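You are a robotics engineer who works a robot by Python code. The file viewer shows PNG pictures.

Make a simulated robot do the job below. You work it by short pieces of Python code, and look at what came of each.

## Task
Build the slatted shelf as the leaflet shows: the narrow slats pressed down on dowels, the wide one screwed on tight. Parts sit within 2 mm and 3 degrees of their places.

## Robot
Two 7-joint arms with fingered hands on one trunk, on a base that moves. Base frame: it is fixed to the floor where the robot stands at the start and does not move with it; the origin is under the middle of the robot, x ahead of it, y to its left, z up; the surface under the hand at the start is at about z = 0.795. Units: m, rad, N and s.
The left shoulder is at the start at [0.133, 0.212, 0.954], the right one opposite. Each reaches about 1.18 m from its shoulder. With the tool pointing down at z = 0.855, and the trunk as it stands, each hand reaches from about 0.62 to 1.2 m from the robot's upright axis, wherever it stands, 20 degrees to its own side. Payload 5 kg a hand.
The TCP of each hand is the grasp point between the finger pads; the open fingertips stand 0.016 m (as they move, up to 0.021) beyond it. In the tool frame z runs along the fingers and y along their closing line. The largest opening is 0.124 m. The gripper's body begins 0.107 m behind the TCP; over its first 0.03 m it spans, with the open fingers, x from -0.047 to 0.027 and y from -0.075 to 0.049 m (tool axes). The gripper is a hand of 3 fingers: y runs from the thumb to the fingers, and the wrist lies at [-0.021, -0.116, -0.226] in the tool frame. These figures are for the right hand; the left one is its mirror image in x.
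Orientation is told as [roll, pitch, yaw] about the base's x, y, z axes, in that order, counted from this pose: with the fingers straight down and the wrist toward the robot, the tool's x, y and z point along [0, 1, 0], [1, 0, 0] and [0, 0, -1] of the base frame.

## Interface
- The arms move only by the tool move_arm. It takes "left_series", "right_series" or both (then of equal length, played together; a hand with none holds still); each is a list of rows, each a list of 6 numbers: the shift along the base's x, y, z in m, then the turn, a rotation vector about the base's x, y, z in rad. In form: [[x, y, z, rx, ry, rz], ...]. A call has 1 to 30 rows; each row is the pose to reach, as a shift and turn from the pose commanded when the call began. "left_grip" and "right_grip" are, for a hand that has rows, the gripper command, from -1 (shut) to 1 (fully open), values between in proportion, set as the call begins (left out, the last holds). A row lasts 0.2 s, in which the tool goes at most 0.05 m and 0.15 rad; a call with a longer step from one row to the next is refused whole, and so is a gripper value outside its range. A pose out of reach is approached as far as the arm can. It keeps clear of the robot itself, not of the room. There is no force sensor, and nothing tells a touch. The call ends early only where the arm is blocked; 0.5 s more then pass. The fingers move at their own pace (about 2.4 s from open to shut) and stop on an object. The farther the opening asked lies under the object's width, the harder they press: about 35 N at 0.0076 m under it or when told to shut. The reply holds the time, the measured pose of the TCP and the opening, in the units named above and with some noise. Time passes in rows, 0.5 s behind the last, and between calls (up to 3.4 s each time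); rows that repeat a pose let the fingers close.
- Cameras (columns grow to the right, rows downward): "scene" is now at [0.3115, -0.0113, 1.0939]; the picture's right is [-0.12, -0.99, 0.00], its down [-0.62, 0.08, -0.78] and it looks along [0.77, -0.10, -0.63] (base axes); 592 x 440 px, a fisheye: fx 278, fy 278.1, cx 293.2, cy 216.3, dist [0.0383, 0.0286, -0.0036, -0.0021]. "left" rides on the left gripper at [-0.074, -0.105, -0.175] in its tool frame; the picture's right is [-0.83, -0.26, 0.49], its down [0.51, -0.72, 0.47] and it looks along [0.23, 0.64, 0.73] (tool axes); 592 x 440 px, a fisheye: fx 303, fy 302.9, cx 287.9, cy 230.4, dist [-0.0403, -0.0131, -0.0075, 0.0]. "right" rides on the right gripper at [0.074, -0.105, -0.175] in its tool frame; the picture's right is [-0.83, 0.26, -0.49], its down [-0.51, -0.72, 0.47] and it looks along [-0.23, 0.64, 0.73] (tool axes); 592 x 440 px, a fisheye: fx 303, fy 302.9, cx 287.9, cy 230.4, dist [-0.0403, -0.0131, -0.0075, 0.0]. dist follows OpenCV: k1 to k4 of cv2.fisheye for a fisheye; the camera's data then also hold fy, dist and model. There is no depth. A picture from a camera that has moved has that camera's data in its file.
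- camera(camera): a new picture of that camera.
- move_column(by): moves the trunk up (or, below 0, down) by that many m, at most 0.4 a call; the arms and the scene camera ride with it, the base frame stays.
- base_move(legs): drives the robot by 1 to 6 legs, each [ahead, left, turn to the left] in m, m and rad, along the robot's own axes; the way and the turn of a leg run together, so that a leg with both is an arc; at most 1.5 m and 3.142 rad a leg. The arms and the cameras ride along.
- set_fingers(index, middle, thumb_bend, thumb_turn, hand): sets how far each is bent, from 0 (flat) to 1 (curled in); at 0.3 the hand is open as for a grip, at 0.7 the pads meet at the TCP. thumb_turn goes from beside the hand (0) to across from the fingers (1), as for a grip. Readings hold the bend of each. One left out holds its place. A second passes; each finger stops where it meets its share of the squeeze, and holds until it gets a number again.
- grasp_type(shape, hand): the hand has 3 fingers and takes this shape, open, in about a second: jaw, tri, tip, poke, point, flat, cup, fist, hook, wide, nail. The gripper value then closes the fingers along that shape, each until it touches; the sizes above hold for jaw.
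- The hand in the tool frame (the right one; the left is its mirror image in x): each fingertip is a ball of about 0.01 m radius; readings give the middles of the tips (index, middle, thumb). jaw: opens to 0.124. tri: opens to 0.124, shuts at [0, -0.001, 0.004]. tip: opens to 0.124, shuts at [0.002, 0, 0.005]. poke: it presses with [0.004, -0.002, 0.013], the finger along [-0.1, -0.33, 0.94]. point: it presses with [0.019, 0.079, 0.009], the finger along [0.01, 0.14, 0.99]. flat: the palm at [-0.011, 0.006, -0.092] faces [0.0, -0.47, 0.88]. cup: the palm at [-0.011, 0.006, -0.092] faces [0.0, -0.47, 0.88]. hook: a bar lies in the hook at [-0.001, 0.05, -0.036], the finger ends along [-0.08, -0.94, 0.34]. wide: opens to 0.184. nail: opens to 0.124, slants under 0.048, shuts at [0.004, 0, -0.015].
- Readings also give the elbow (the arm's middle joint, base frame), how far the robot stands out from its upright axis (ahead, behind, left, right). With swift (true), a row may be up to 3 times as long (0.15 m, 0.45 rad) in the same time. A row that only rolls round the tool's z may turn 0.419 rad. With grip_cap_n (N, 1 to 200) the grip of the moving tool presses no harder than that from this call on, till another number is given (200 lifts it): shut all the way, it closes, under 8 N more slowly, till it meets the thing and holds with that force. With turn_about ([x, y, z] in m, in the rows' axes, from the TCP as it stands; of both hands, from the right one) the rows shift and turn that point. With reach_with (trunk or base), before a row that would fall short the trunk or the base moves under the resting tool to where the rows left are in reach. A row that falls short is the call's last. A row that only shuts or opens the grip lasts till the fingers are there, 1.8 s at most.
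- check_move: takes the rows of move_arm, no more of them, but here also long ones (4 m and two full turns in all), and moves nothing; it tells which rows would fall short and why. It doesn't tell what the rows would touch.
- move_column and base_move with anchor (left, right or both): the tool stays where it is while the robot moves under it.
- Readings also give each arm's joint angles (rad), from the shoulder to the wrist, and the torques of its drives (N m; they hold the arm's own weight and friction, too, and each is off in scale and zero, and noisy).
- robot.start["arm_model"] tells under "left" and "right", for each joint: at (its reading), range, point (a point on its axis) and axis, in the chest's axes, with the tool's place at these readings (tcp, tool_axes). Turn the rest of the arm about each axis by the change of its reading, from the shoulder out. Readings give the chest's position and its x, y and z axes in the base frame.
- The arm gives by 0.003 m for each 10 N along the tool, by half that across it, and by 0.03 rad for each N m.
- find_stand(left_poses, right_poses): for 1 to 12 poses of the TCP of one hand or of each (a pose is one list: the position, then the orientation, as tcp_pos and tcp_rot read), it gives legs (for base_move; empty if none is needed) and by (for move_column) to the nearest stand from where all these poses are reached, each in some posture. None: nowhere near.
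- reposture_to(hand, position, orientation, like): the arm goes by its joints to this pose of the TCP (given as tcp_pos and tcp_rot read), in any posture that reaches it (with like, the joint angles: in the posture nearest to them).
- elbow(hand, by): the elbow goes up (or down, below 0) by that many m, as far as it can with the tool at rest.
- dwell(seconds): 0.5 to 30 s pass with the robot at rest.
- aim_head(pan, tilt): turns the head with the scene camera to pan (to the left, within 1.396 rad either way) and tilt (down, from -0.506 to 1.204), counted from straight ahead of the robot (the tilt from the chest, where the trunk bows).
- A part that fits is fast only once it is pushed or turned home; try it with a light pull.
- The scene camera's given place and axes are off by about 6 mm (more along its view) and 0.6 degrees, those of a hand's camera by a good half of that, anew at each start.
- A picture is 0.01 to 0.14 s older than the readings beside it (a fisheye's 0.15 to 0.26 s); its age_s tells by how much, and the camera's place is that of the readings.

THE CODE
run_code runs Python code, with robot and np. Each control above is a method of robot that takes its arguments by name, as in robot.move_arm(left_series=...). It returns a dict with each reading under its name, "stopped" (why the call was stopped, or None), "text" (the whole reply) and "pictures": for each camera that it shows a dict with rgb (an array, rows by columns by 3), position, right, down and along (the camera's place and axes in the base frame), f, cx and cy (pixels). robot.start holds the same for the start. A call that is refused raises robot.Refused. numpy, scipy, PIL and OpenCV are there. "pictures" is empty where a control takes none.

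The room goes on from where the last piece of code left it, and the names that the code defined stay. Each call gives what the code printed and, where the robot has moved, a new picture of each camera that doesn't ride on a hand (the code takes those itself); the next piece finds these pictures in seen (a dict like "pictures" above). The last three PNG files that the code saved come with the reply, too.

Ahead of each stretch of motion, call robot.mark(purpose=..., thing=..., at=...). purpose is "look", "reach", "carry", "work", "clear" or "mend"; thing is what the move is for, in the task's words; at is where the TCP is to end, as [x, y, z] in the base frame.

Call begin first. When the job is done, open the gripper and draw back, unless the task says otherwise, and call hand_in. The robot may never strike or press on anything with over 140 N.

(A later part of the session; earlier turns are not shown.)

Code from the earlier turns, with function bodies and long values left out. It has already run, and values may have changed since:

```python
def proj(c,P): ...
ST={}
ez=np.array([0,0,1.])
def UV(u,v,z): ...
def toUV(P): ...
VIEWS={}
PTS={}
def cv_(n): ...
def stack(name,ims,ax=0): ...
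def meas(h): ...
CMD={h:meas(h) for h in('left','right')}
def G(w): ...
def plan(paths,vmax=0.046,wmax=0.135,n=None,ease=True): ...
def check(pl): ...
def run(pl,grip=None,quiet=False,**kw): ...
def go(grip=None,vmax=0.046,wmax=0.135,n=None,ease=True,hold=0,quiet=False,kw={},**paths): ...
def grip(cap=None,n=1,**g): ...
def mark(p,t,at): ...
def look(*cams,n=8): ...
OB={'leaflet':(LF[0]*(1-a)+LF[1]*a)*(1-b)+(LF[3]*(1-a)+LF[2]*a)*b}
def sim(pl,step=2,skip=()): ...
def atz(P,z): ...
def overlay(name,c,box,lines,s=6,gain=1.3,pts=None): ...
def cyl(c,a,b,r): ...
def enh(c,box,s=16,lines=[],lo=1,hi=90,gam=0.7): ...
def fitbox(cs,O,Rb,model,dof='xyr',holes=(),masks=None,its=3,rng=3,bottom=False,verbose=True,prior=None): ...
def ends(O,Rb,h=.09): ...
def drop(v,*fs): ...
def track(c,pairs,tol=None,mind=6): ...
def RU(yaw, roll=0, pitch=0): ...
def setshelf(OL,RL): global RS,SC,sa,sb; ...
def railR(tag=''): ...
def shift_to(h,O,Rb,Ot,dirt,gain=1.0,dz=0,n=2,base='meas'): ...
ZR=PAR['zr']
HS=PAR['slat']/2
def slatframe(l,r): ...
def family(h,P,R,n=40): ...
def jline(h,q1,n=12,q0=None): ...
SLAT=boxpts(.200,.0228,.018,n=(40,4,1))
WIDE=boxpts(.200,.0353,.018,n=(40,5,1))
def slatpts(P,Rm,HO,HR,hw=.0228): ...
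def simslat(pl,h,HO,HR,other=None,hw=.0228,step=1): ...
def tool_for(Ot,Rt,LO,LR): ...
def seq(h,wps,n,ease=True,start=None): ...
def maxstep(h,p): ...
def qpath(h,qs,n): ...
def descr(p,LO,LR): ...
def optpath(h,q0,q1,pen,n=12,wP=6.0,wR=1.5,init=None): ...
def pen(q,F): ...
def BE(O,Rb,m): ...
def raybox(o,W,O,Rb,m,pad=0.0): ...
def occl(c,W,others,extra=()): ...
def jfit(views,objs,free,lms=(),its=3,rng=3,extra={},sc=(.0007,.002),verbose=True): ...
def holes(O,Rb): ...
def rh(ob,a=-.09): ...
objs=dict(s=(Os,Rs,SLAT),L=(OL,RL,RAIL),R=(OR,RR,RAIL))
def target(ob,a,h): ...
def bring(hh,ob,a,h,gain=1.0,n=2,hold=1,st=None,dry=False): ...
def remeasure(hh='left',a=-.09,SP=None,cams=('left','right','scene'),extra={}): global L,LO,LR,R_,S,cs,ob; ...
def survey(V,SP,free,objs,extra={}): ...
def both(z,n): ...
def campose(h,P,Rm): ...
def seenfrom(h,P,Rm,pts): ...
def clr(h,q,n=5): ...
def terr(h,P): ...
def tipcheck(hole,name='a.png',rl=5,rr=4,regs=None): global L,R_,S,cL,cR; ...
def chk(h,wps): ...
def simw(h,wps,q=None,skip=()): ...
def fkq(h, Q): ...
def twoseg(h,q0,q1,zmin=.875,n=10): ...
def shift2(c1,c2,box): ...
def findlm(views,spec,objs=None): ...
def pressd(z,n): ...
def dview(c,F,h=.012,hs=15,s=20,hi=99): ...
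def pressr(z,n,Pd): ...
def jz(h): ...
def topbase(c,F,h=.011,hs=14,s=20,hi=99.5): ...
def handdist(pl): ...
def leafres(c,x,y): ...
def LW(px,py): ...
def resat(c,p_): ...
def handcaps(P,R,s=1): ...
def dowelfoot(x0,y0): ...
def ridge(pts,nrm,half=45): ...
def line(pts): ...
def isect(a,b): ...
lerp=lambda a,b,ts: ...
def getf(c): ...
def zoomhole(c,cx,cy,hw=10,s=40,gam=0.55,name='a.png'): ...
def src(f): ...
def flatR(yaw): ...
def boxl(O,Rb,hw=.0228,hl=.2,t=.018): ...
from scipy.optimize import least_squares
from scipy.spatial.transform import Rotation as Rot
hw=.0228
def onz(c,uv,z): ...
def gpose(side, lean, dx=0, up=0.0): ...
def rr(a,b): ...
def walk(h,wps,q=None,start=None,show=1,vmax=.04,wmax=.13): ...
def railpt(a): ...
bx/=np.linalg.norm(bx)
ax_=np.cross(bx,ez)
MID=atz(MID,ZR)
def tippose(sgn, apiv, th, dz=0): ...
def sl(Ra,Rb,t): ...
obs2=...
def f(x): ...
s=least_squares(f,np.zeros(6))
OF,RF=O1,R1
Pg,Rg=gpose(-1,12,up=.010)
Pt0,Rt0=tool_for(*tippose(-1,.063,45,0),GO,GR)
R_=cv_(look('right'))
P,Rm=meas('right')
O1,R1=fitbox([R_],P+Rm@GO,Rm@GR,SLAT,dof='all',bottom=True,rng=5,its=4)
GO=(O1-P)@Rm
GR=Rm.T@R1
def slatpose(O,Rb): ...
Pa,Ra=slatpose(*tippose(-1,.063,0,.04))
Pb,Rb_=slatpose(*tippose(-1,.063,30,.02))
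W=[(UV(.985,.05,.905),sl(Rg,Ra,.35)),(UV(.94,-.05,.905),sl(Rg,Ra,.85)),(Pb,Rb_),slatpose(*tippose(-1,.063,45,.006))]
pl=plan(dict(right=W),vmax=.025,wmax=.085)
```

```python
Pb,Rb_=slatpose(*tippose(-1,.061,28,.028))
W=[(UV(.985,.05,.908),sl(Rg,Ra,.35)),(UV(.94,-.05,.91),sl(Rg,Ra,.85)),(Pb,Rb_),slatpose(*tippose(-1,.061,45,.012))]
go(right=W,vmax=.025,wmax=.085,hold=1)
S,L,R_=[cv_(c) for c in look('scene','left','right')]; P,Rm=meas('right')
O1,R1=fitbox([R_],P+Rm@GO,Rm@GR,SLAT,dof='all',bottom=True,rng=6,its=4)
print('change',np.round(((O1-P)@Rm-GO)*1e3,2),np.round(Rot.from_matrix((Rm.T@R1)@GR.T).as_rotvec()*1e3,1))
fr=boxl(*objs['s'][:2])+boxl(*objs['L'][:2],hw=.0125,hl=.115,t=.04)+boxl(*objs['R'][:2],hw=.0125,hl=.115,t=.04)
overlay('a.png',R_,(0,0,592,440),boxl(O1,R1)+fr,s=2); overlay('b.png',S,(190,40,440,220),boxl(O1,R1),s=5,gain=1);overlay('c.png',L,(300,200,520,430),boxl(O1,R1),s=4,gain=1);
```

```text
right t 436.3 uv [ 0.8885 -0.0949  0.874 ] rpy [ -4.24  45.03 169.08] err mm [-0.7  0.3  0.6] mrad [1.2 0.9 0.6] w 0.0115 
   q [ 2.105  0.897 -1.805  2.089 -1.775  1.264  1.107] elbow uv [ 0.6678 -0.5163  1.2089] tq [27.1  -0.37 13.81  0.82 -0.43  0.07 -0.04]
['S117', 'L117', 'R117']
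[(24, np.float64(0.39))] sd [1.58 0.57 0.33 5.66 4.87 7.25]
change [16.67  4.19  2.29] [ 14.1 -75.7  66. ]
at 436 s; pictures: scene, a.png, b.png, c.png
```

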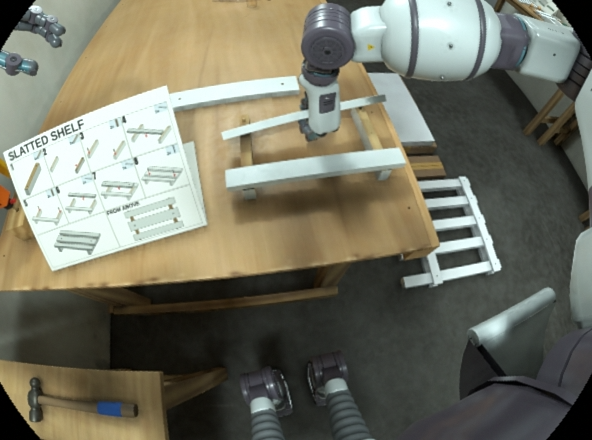

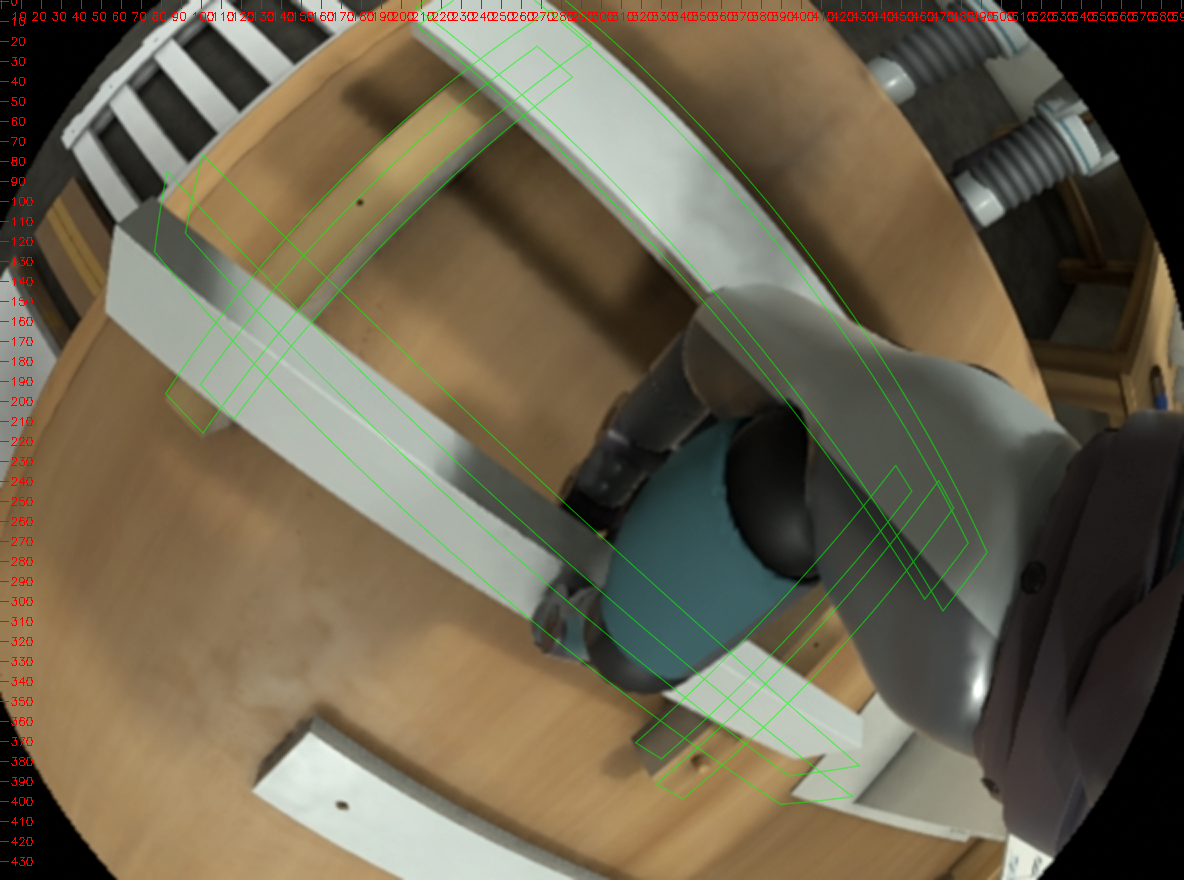

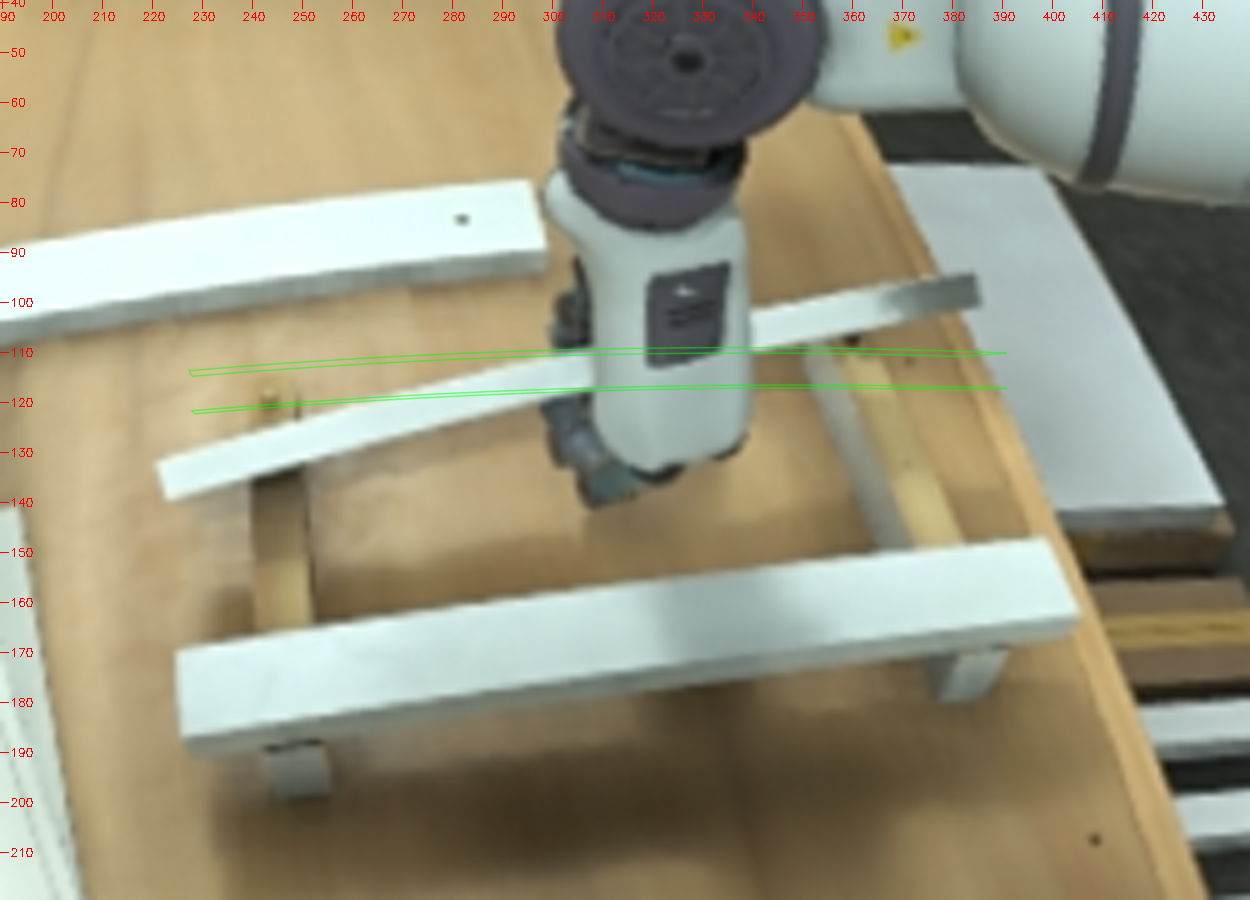

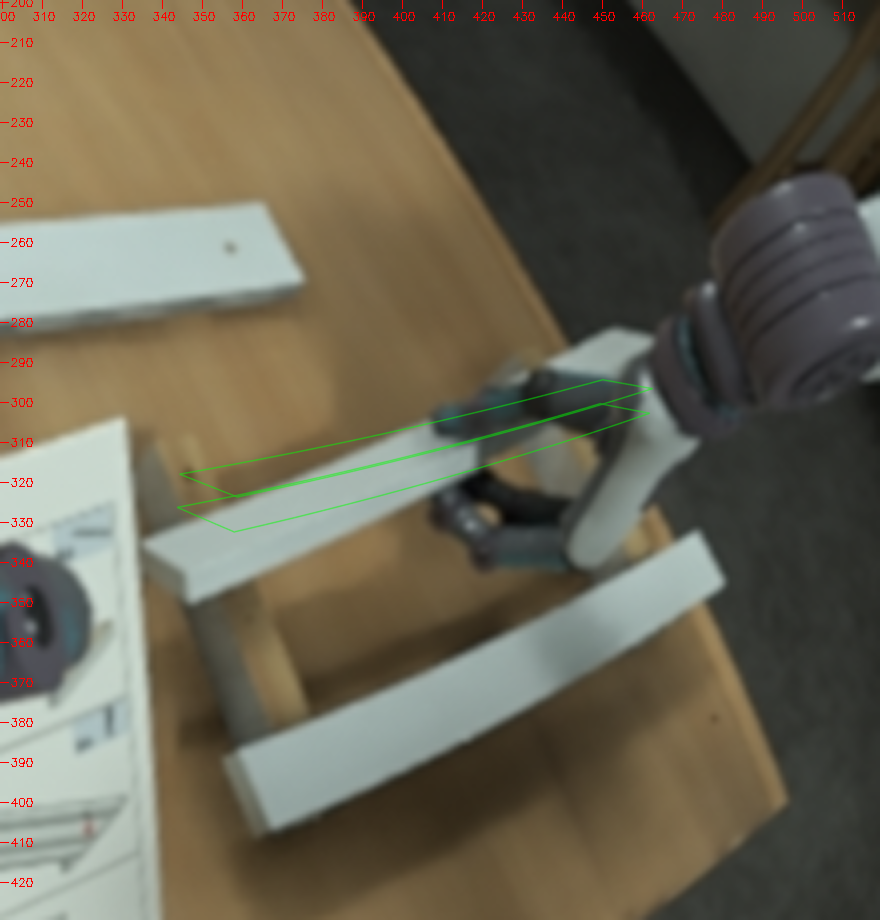

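```python
print(ST['right_fingertips'])
def cornerfit(O,Rb,obs,sp=.01,sr=.2):
    def f(x):
        Rr=Rot.from_rotvec(x[3:]).as_matrix()@Rb
        return np.r_[np.concatenate([proj(c,O+x[:3]+Rr@np.array(p))-np.array(uv) for c,p,uv in obs]),x[:3]/sp,x[3:]/sr]
    s=least_squares(f,np.zeros(6)); print(np.round(s.fun[:-6],1))
    return O+s.x[:3],Rot.from_rotvec(s.x[3:]).as_matrix()@Rb
O1,R1=cornerfit(P+Rm@GO,Rm@GR,[(R_,[-.2,-hw,0],[77,98]),(R_,[-.2,-hw,-.018],[58.5,112]),(R_,[-.2,hw,-.018],[52.5,156]),(R_,[.2,-hw,-.018],[430,373]),(R_,[.2,-hw,0],[430,357])])
O1,R1=fitbox([R_],O1,R1,SLAT,dof='all',bottom=True,rng=3,its=4)
print('change',np.round(((O1-P)@Rm-GO)*1e3,2),np.round(Rot.from_matrix((Rm.T@R1)@GR.T).as_rotvec()*1e3,1))
objs2=dict(objs); objs2['n']=(O1,R1,SLAT)
print(np.round((P+np.array(ST['right_fingertips'])@Rm.T-O1)@R1*1e3,1))
def frameco(X): return np.round(np.stack([(X-MID)@ax_,(X-MID)@bx,(X-MID)@ez],-1)*1e3,1)
for x in(HS,-HS): print('lower edge',frameco(O1+R1@np.array([x,hw,0])),'back lower',frameco(O1+R1@np.array([x,hw,-.018])))
overlay('a.png',R_,(0,0,592,440),boxl(O1,R1)+fr,s=2); overlay('b.png',S,(190,40,440,220),boxl(O1,R1)+fr,s=5,gain=1);
```

```text
[[0.005, 0.013, 0.0042], [-0.0153, 0.0148, 0.0037], [-0.0017, -0.0183, 0.002]]
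[-0.1 -0.  -0.  -0.1  0.1  0.1 -0.2 -0.7  0.3  0.8]
[(111, np.float64(0.1))] sd [0.32 0.41 0.27 2.61 1.4  2.  ]
change [2.19 0.83 4.16] [  22.8   -6.5 -137.2]
[[ -3.6  -7.1   4.8]
 [ 16.3 -11.2   6.1]
 [  2.   -9.2 -26.7]]
lower edge [ 48.5 152.6  -3.6] back lower [ 60.5 154.9   9.6]
lower edge [  78.9 -154.2   22.9] back lower [  90.9 -151.8   36.1]
at 436 s; pictures: a.png, b.png
```

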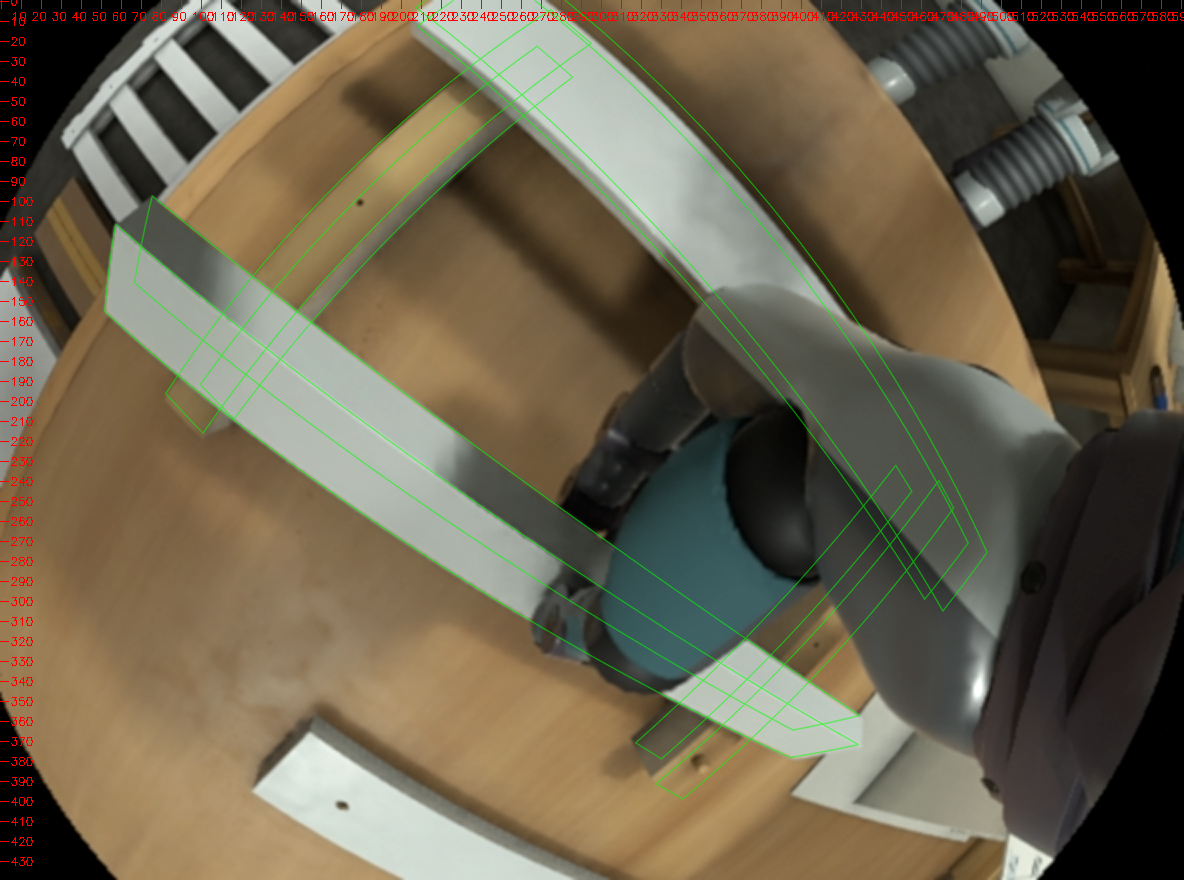

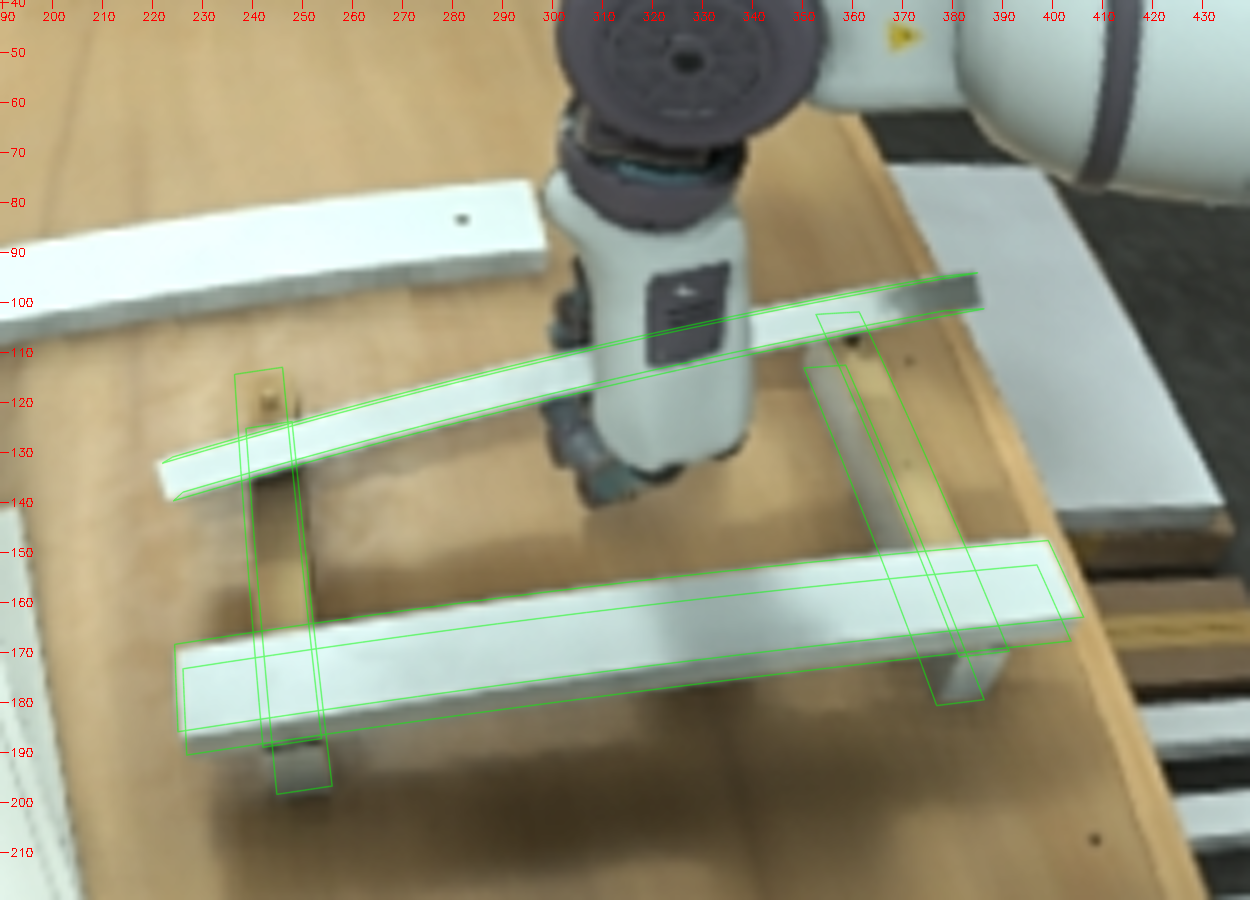

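```python
GO=(O1-P)@Rm; GR=Rm.T@R1
Ot,Rt=tippose(-1,.051,48,-.003)
Pt,Rtt=tool_for(Ot,Rt,GO,GR); print(toUV(Pt),rr(Rtt,Rm))
Om,Rm_=tippose(-1,.053,47,.006); 
Pm=(P+Pt)/2+UV(-.003,0,.003)-UV(0,0,0)
pl=plan(dict(right=[(Pm,sl(Rm,Rtt,.55)),(Pt,Rtt)]),vmax=.006,wmax=.04); print(len(pl['right']))
for Pp,Rr in pl['right']:
    Os,Rs=Pp+Rr@GO,Rr@GR; print([frameco(Os+Rs@np.array([x,hw,0])).tolist() for x in(HS,-HS)])
mark('mend','second narrow slat',Pt)
pl['right'].append(pl['right'][-1]); run(pl)
S,L,R_=[cv_(c) for c in look('scene','left','right')]; P,Rm=meas('right'); print(ST['right_fingertips'])
overlay('a.png',R_,(0,0,592,440),boxl(P+Rm@GO,Rm@GR),s=2); overlay('b.png',S,(190,40,440,220),boxl(P+Rm@GO,Rm@GR),s=5,gain=1);overlay('c.png',L,(300,200,520,430),[],s=4,gain=1);
```

```text
[ 0.8757 -0.0951  0.8612] 7.5033413212053315
5
[[48.2, 152.8, -2.7], [74.5, -154.6, 20.6]]
[[47.1, 153.8, -0.5], [65.1, -154.7, 15.3]]
[[48.2, 154.4, 0.3], [57.5, -154.7, 8.4]]
[[50.1, 154.7, -2.0], [52.3, -154.7, -0.1]]
[[51.0, 154.7, -3.0], [51.0, -154.7, -3.0]]
right t 438.0 uv [ 0.875  -0.0942  0.8623] rpy [-11.23  45.66 158.48] err mm [-0.7  0.9  1.1] mrad [0.2 1.1 0.4] w 0.0119 
   q [ 2.061  0.937 -1.787  2.129 -1.815  1.194  1.22 ] elbow uv [ 0.6573 -0.5313  1.1926] tq [26.98 -1.26 13.22  2.17 -0.36 -0.22 -0.04]
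['S118', 'L118', 'R118']
[[0.0042, 0.0136, 0.0033], [-0.014, 0.0136, 0.004], [-0.0017, -0.0183, 0.002]]
at 438 s; pictures: scene, a.png, b.png, c.png
```

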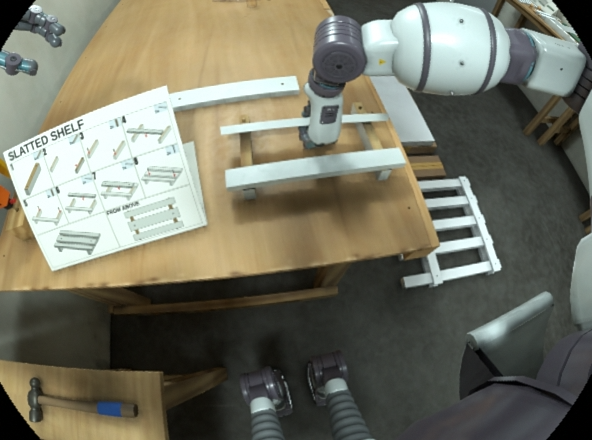

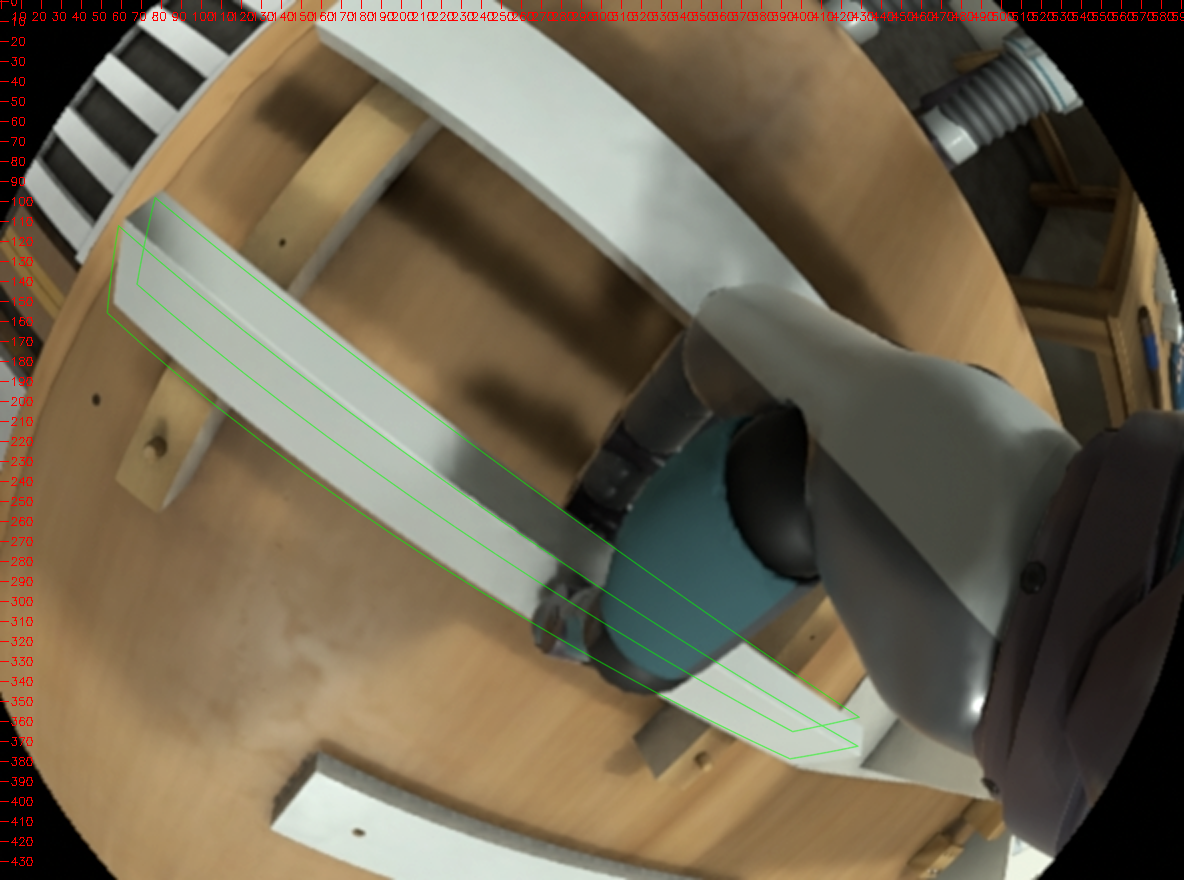

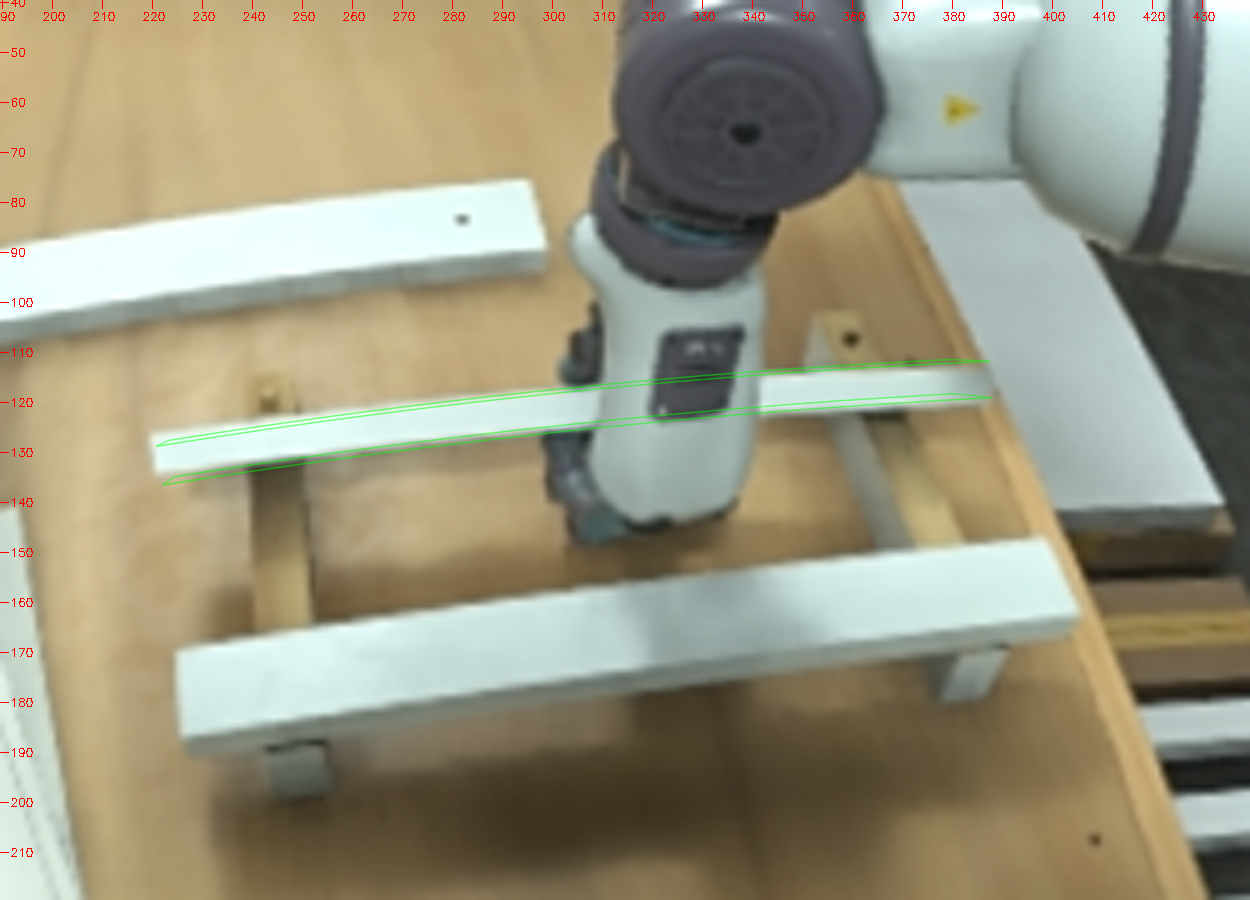

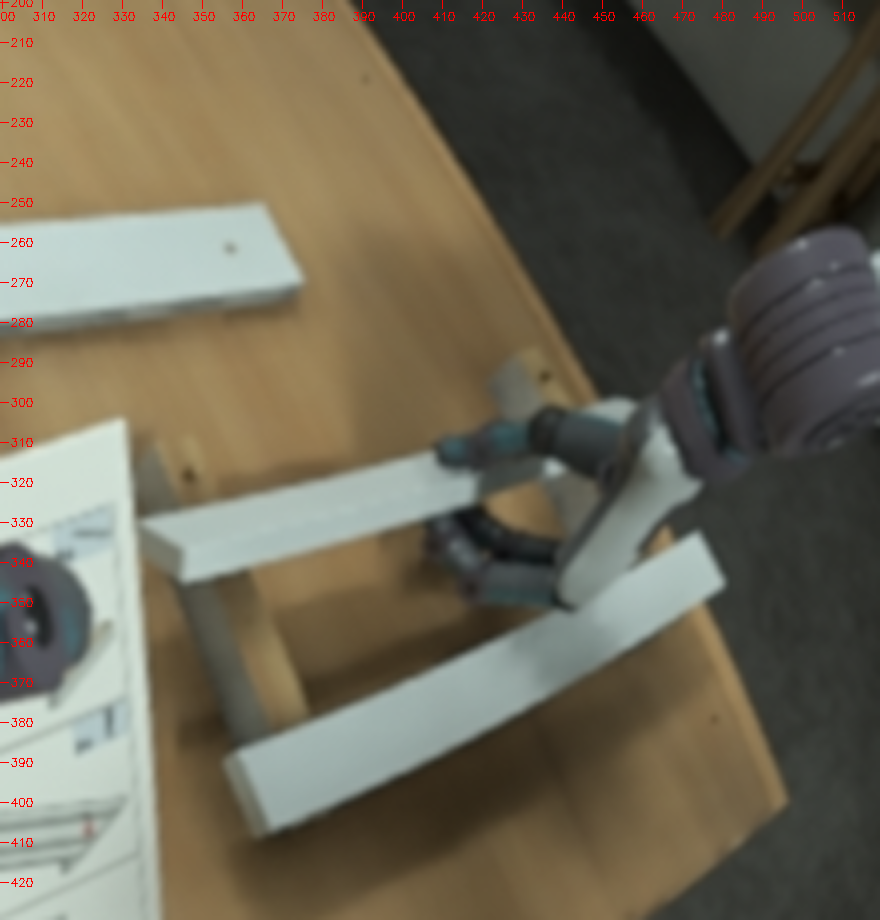

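```python
for nm,t in dict(idx=[.009,.052,.005],mid=[-.016,.053,.005],k1=[.015,.072,-.04],k2=[-.025,.072,-.04],k3=[.015,.06,-.095],k4=[-.025,.06,-.095],k5=[.015,.02,-.14]).items(): print(nm,frameco(P+Rm@np.array(t)))
run({'right':[CMD['right']]},dict(right=G(.085)))
S,L,R_=[cv_(c) for c in look('scene','left','right')]; P,Rm=meas('right'); print(ST['right_fingertips'])
overlay('a.png',R_,(0,0,592,440),[],s=2); overlay('b.png',S,(190,40,440,220),[],s=5,gain=1);overlay('c.png',L,(300,200,520,430),[],s=4,gain=1);
```

```text
idx [ -1.3  -5.8 -14.5]
mid [ -4.9  18.8 -11.8]
k1 [-46.4 -19.3   1.3]
k2 [-51.   20.    6.7]
k3 [-76.9 -29.3  47.5]
k4 [-81.4  10.1  53. ]
k5 [-80.7 -37.9 107. ]
right t 440.1 uv [ 0.875  -0.0941  0.8623] rpy [-11.23  45.66 158.48] err mm [-0.8  1.   1.1] mrad [0.2 1.1 0.4] w 0.0844 
   q [ 2.059  0.937 -1.787  2.129 -1.817  1.192  1.22 ] elbow uv [ 0.6573 -0.5313  1.1926] tq [25.43 -0.45 12.41  2.23 -0.14 -0.12  0.07]
['S119', 'L119', 'R119']
[[0.0092, 0.0541, 0.0051], [-0.0165, 0.0526, 0.005], [0.0002, -0.053, 0.0034]]
at 440 s; pictures: scene, a.png, b.png, c.png
```

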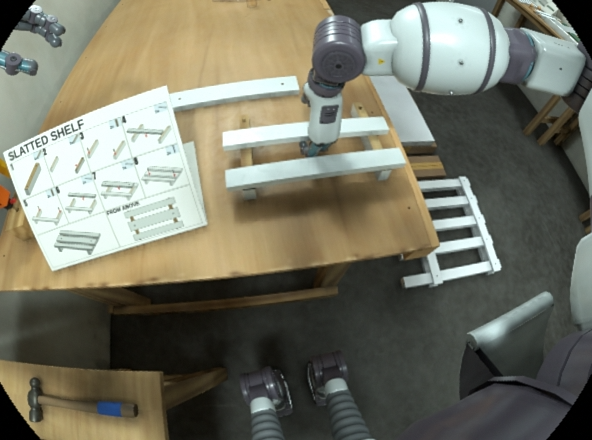

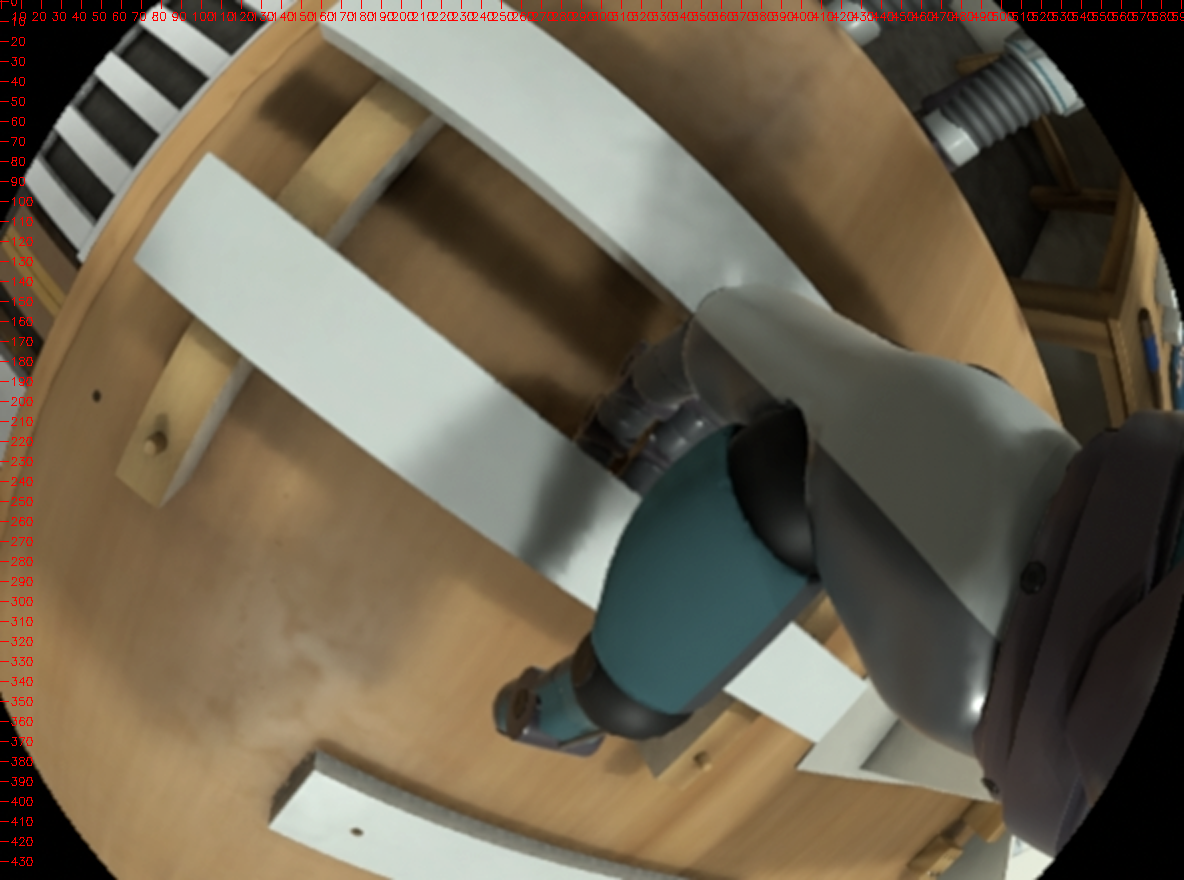

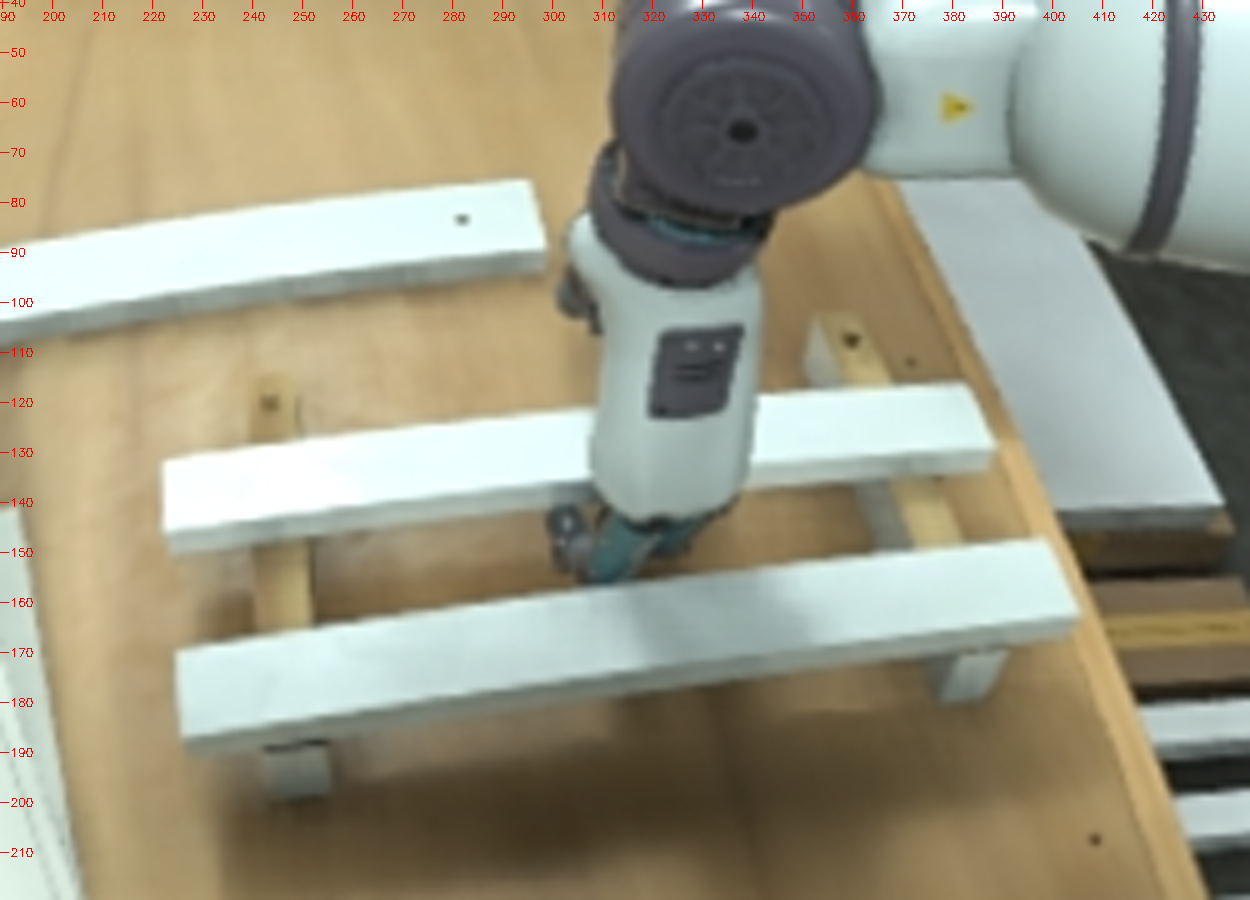

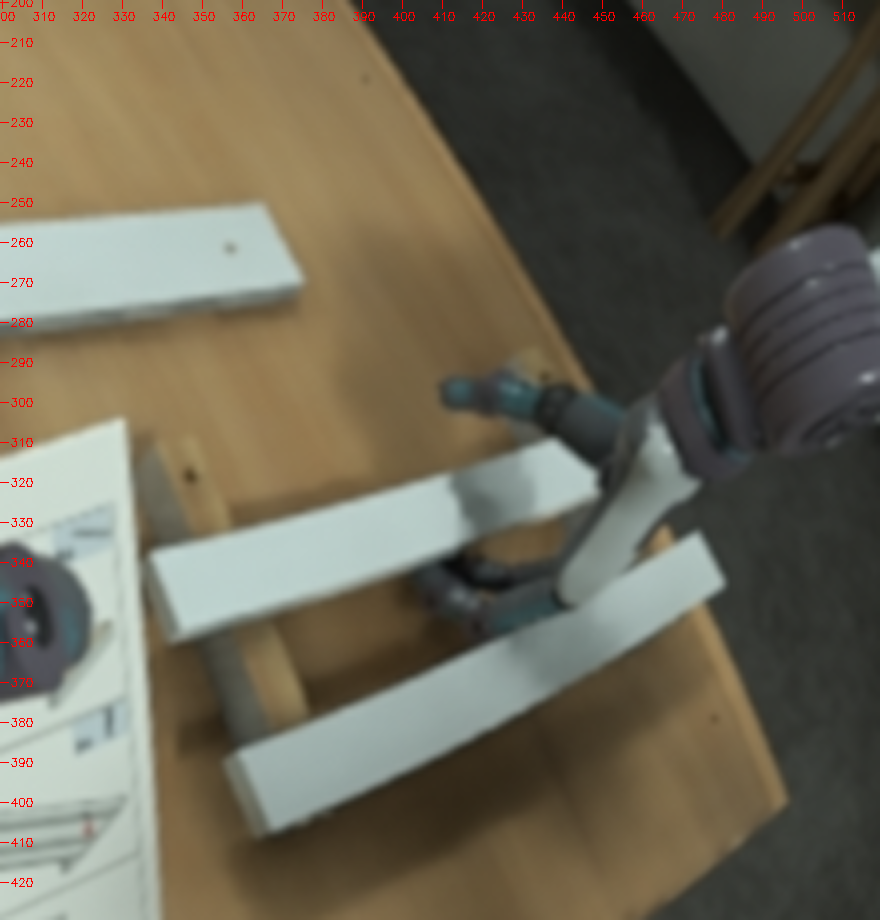

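```python
Rn0=np.stack([bx,np.cross(ez,bx),ez],1)
On0=MID+.028*ax_+.018*ez
On,Rn=cornerfit(On0,Rn0,[(R_,[-.2,hw,0],[104,76]),(R_,[-.2,-hw,0],[67,129]),(S,[.2,-hw,0],[221.7,132]),(S,[.2,hw,0],[222.5,146]),(S,[-.2,-hw,0],[382.5,116.5]),(S,[-.2,hw,0],[388,129])],sr=.01)
print(frameco(On))
objs['n1']=objs['s']; objs['s']=(atz(On,ZR+.018),flatR(np.degrees(np.arctan2(-Rn[0,0],Rn[1,0]))),SLAT)
V=[VIEWS['R119'],VIEWS['S119'],VIEWS['L119']]
print(PTS.keys())
cs,ob=jfit(V,objs,dict(s=[.005,.005,0.0003,0,0,.03],L=[.003,.003,0,0,0,.01],R=[.003,.003,0,0,0,.01],n1=[.003,.003,.0005,0,0,.01]),[],rng=4,its=4,sc=(.002,.004))
for k in ob: print(k,frameco(ob[k][0]),np.round(np.degrees(np.arctan2(ob[k][1][:,0]@bx,ob[k][1][:,0]@ax_)),2))
def framel(ob,keys=None):
    out=[]
    for k,(O,Rb,m) in ob.items():
        if keys and k not in keys: continue
        out+=boxl(O,Rb,hw=.0125,hl=.115,t=.04) if k in 'LR' else boxl(O,Rb,hw=.0353 if m is WIDE else .0228)
    return out
dl=sum([cyl(cs[0],ob[k][0]+.09*ob[k][1][:,0],ob[k][0]+.09*ob[k][1][:,0]+.01*ez,.004) for k in 'LR'],[])
overlay('a.png',cs[0],(30,0,470,420),framel(ob)+dl,s=3);
```

```text
[ 0.5 -0.6 -0.2  1.1  0.7 -0.1  0.1  0.3  0.2 -0.2  0.9  0.2]
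[18.3  2.1 16.1]
dict_keys(['dot0', 'dot1', 'dot2', 'dot3', 'dot4', 'n1L', 'n1R', 'n2L', 'n2R', 'or', 'r1far', 'r1mid', 'r1near', 'r2L', 'r2R', 'wL', 'wR', 'aF', 'aN', 'tF', 'tN', 't2F', 't2N', 'bF', 'bN', 'bM', 'hA', 'hB', 'hC', 'hD', 'hE', 'hF', 'ye', 'cF', 'cM', 'a2F', 'dF'])
[('R119', 's', 38, 0.04), ('R119', 'L', 16, 0.16), ('R119', 'R', 29, 0.14), ('R119', 'n1', 35, 0.4), ('S119', 's', 68, 0.12), ('S119', 'L', 19, 0.26), ('S119', 'R', 32, 0.1), ('S119', 'n1', 87, 0.11), ('L119', 's', 45, 0.15), ('L119', 'L', 26, 0.17), ('L119', 'R', 9, 0.09), ('L119', 'n1', 30, 0.1)]
lm []
cams [[1.4, 1.3, -0.2, 3.8, 1.4, 0.9], [-0.2, -0.1, -0.8, 0.5, -0.7, -0.1], [1.2, 0.1, 1.1, 0.4, 0.1, 1.3]]
s sd [1.11 1.07 0.24 0.   0.   2.31]
L sd [1.27 1.09 0.   0.   0.   4.34]
R sd [1.2  1.09 0.   0.   0.   2.67]
n1 sd [1.09 1.06 0.33 0.   0.   2.32]
s [18.5  3.6 18. ] 89.35
L [ -2.2 152.8  -0. ] -1.21
R [   2.  -154.5   -0. ] 0.65
n1 [-90.4  -0.2  17.8] 90.66
at 440 s; pictures: a.png
```

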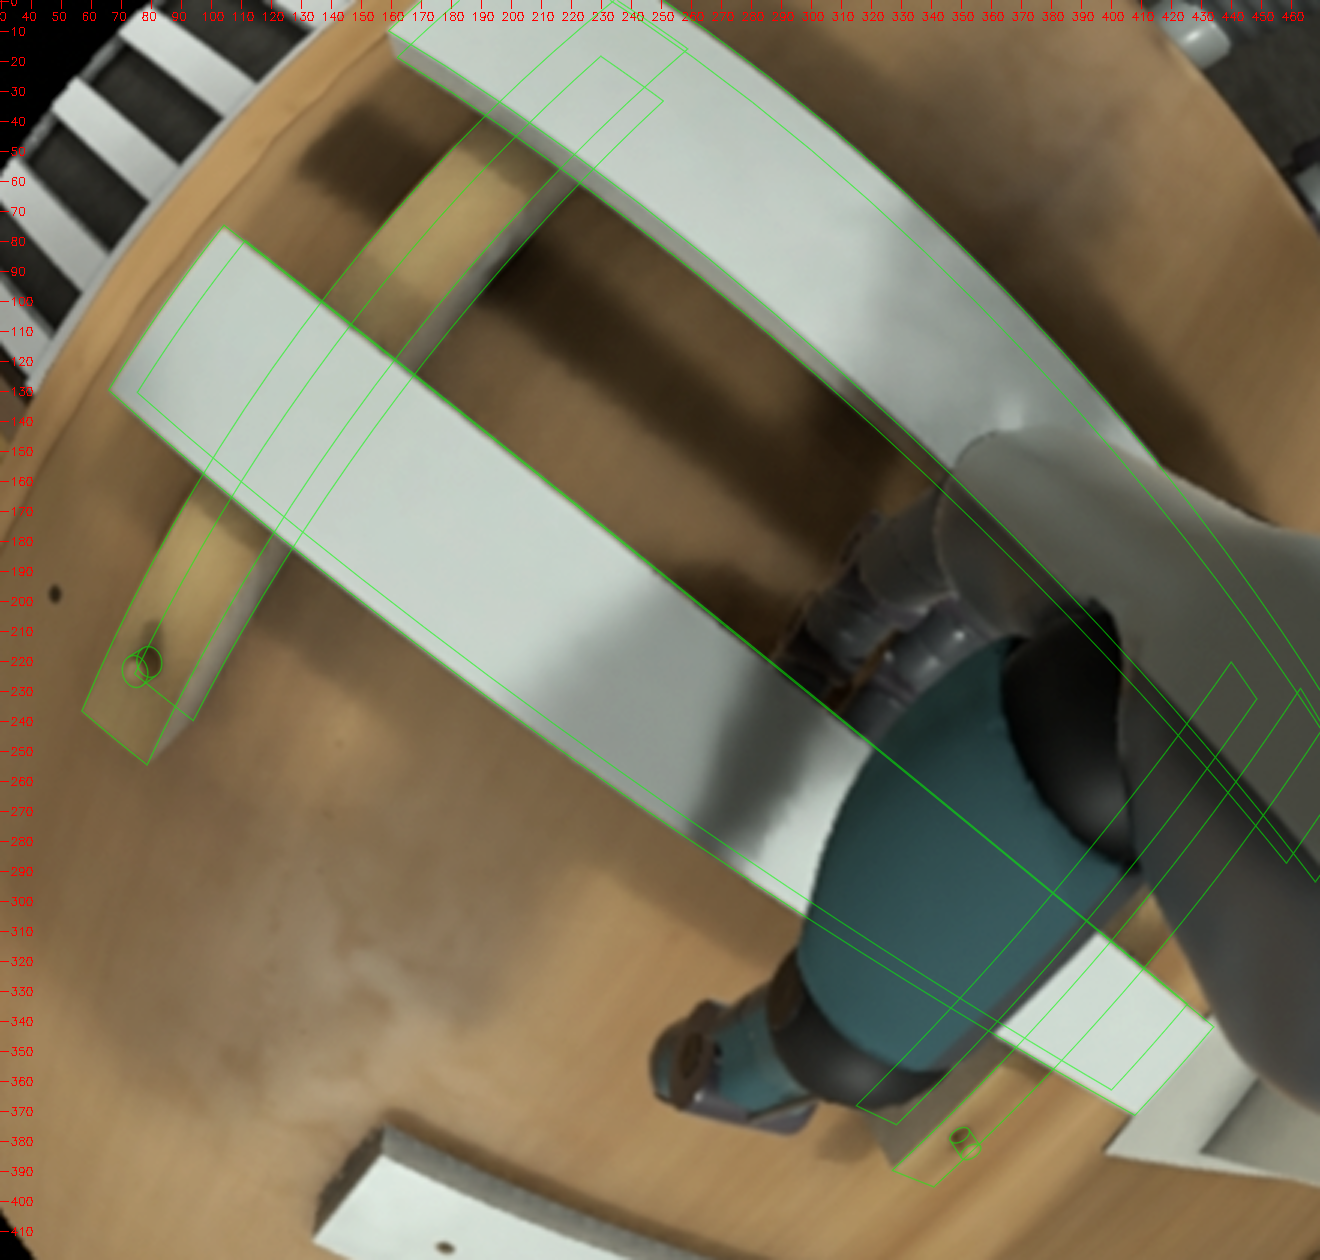

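```python
c=cs[0]
print([frameco(ob[k][0]+.09*ob[k][1][:,0]) for k in 'LR'],[frameco(ob[k][0]-.09*ob[k][1][:,0]) for k in 'LR'],holes(*ob['n1'][:2]))
dl=sum([cyl(cs[0],ob[k][0]+.09*ob[k][1][:,0],ob[k][0]+.09*ob[k][1][:,0]+.01*ez,.004) for k in 'LR'],[])
a=enh(c,(55,200,105,260),s=12,lines=dl+framel(ob,'LR'),hi=99); b=enh(c,(320,345,385,405),s=12,lines=dl+framel(ob,'LR'),hi=99)
a0=enh(c,(55,200,105,260),s=12,hi=99); b0=enh(c,(320,345,385,405),s=12,hi=99)
stack('a.png',[np.hstack([a0,b0]),np.hstack([a,b])])
old=[VIEWS[k] for k in VIEWS if k in('S109','S110','S113','S119')]
ims=[overlay(None,cv_(v),(225,95,395,205),framel({k:objs[k] for k in 'LR'}),s=4,gain=1) for v in old[1:]]
stack('b.png',ims)
```

```text
[array([ 87.8, 150.9,  -0. ]), array([  92. , -153.5,   -0. ])] [array([-92.2, 154.7,  -0. ]), array([ -88. , -155.5,   -0. ])] [[ -90.97  153.42   -0.44]
 [ -86.66 -155.95    0.06]]
at 440 s; pictures: a.png, b.png
```

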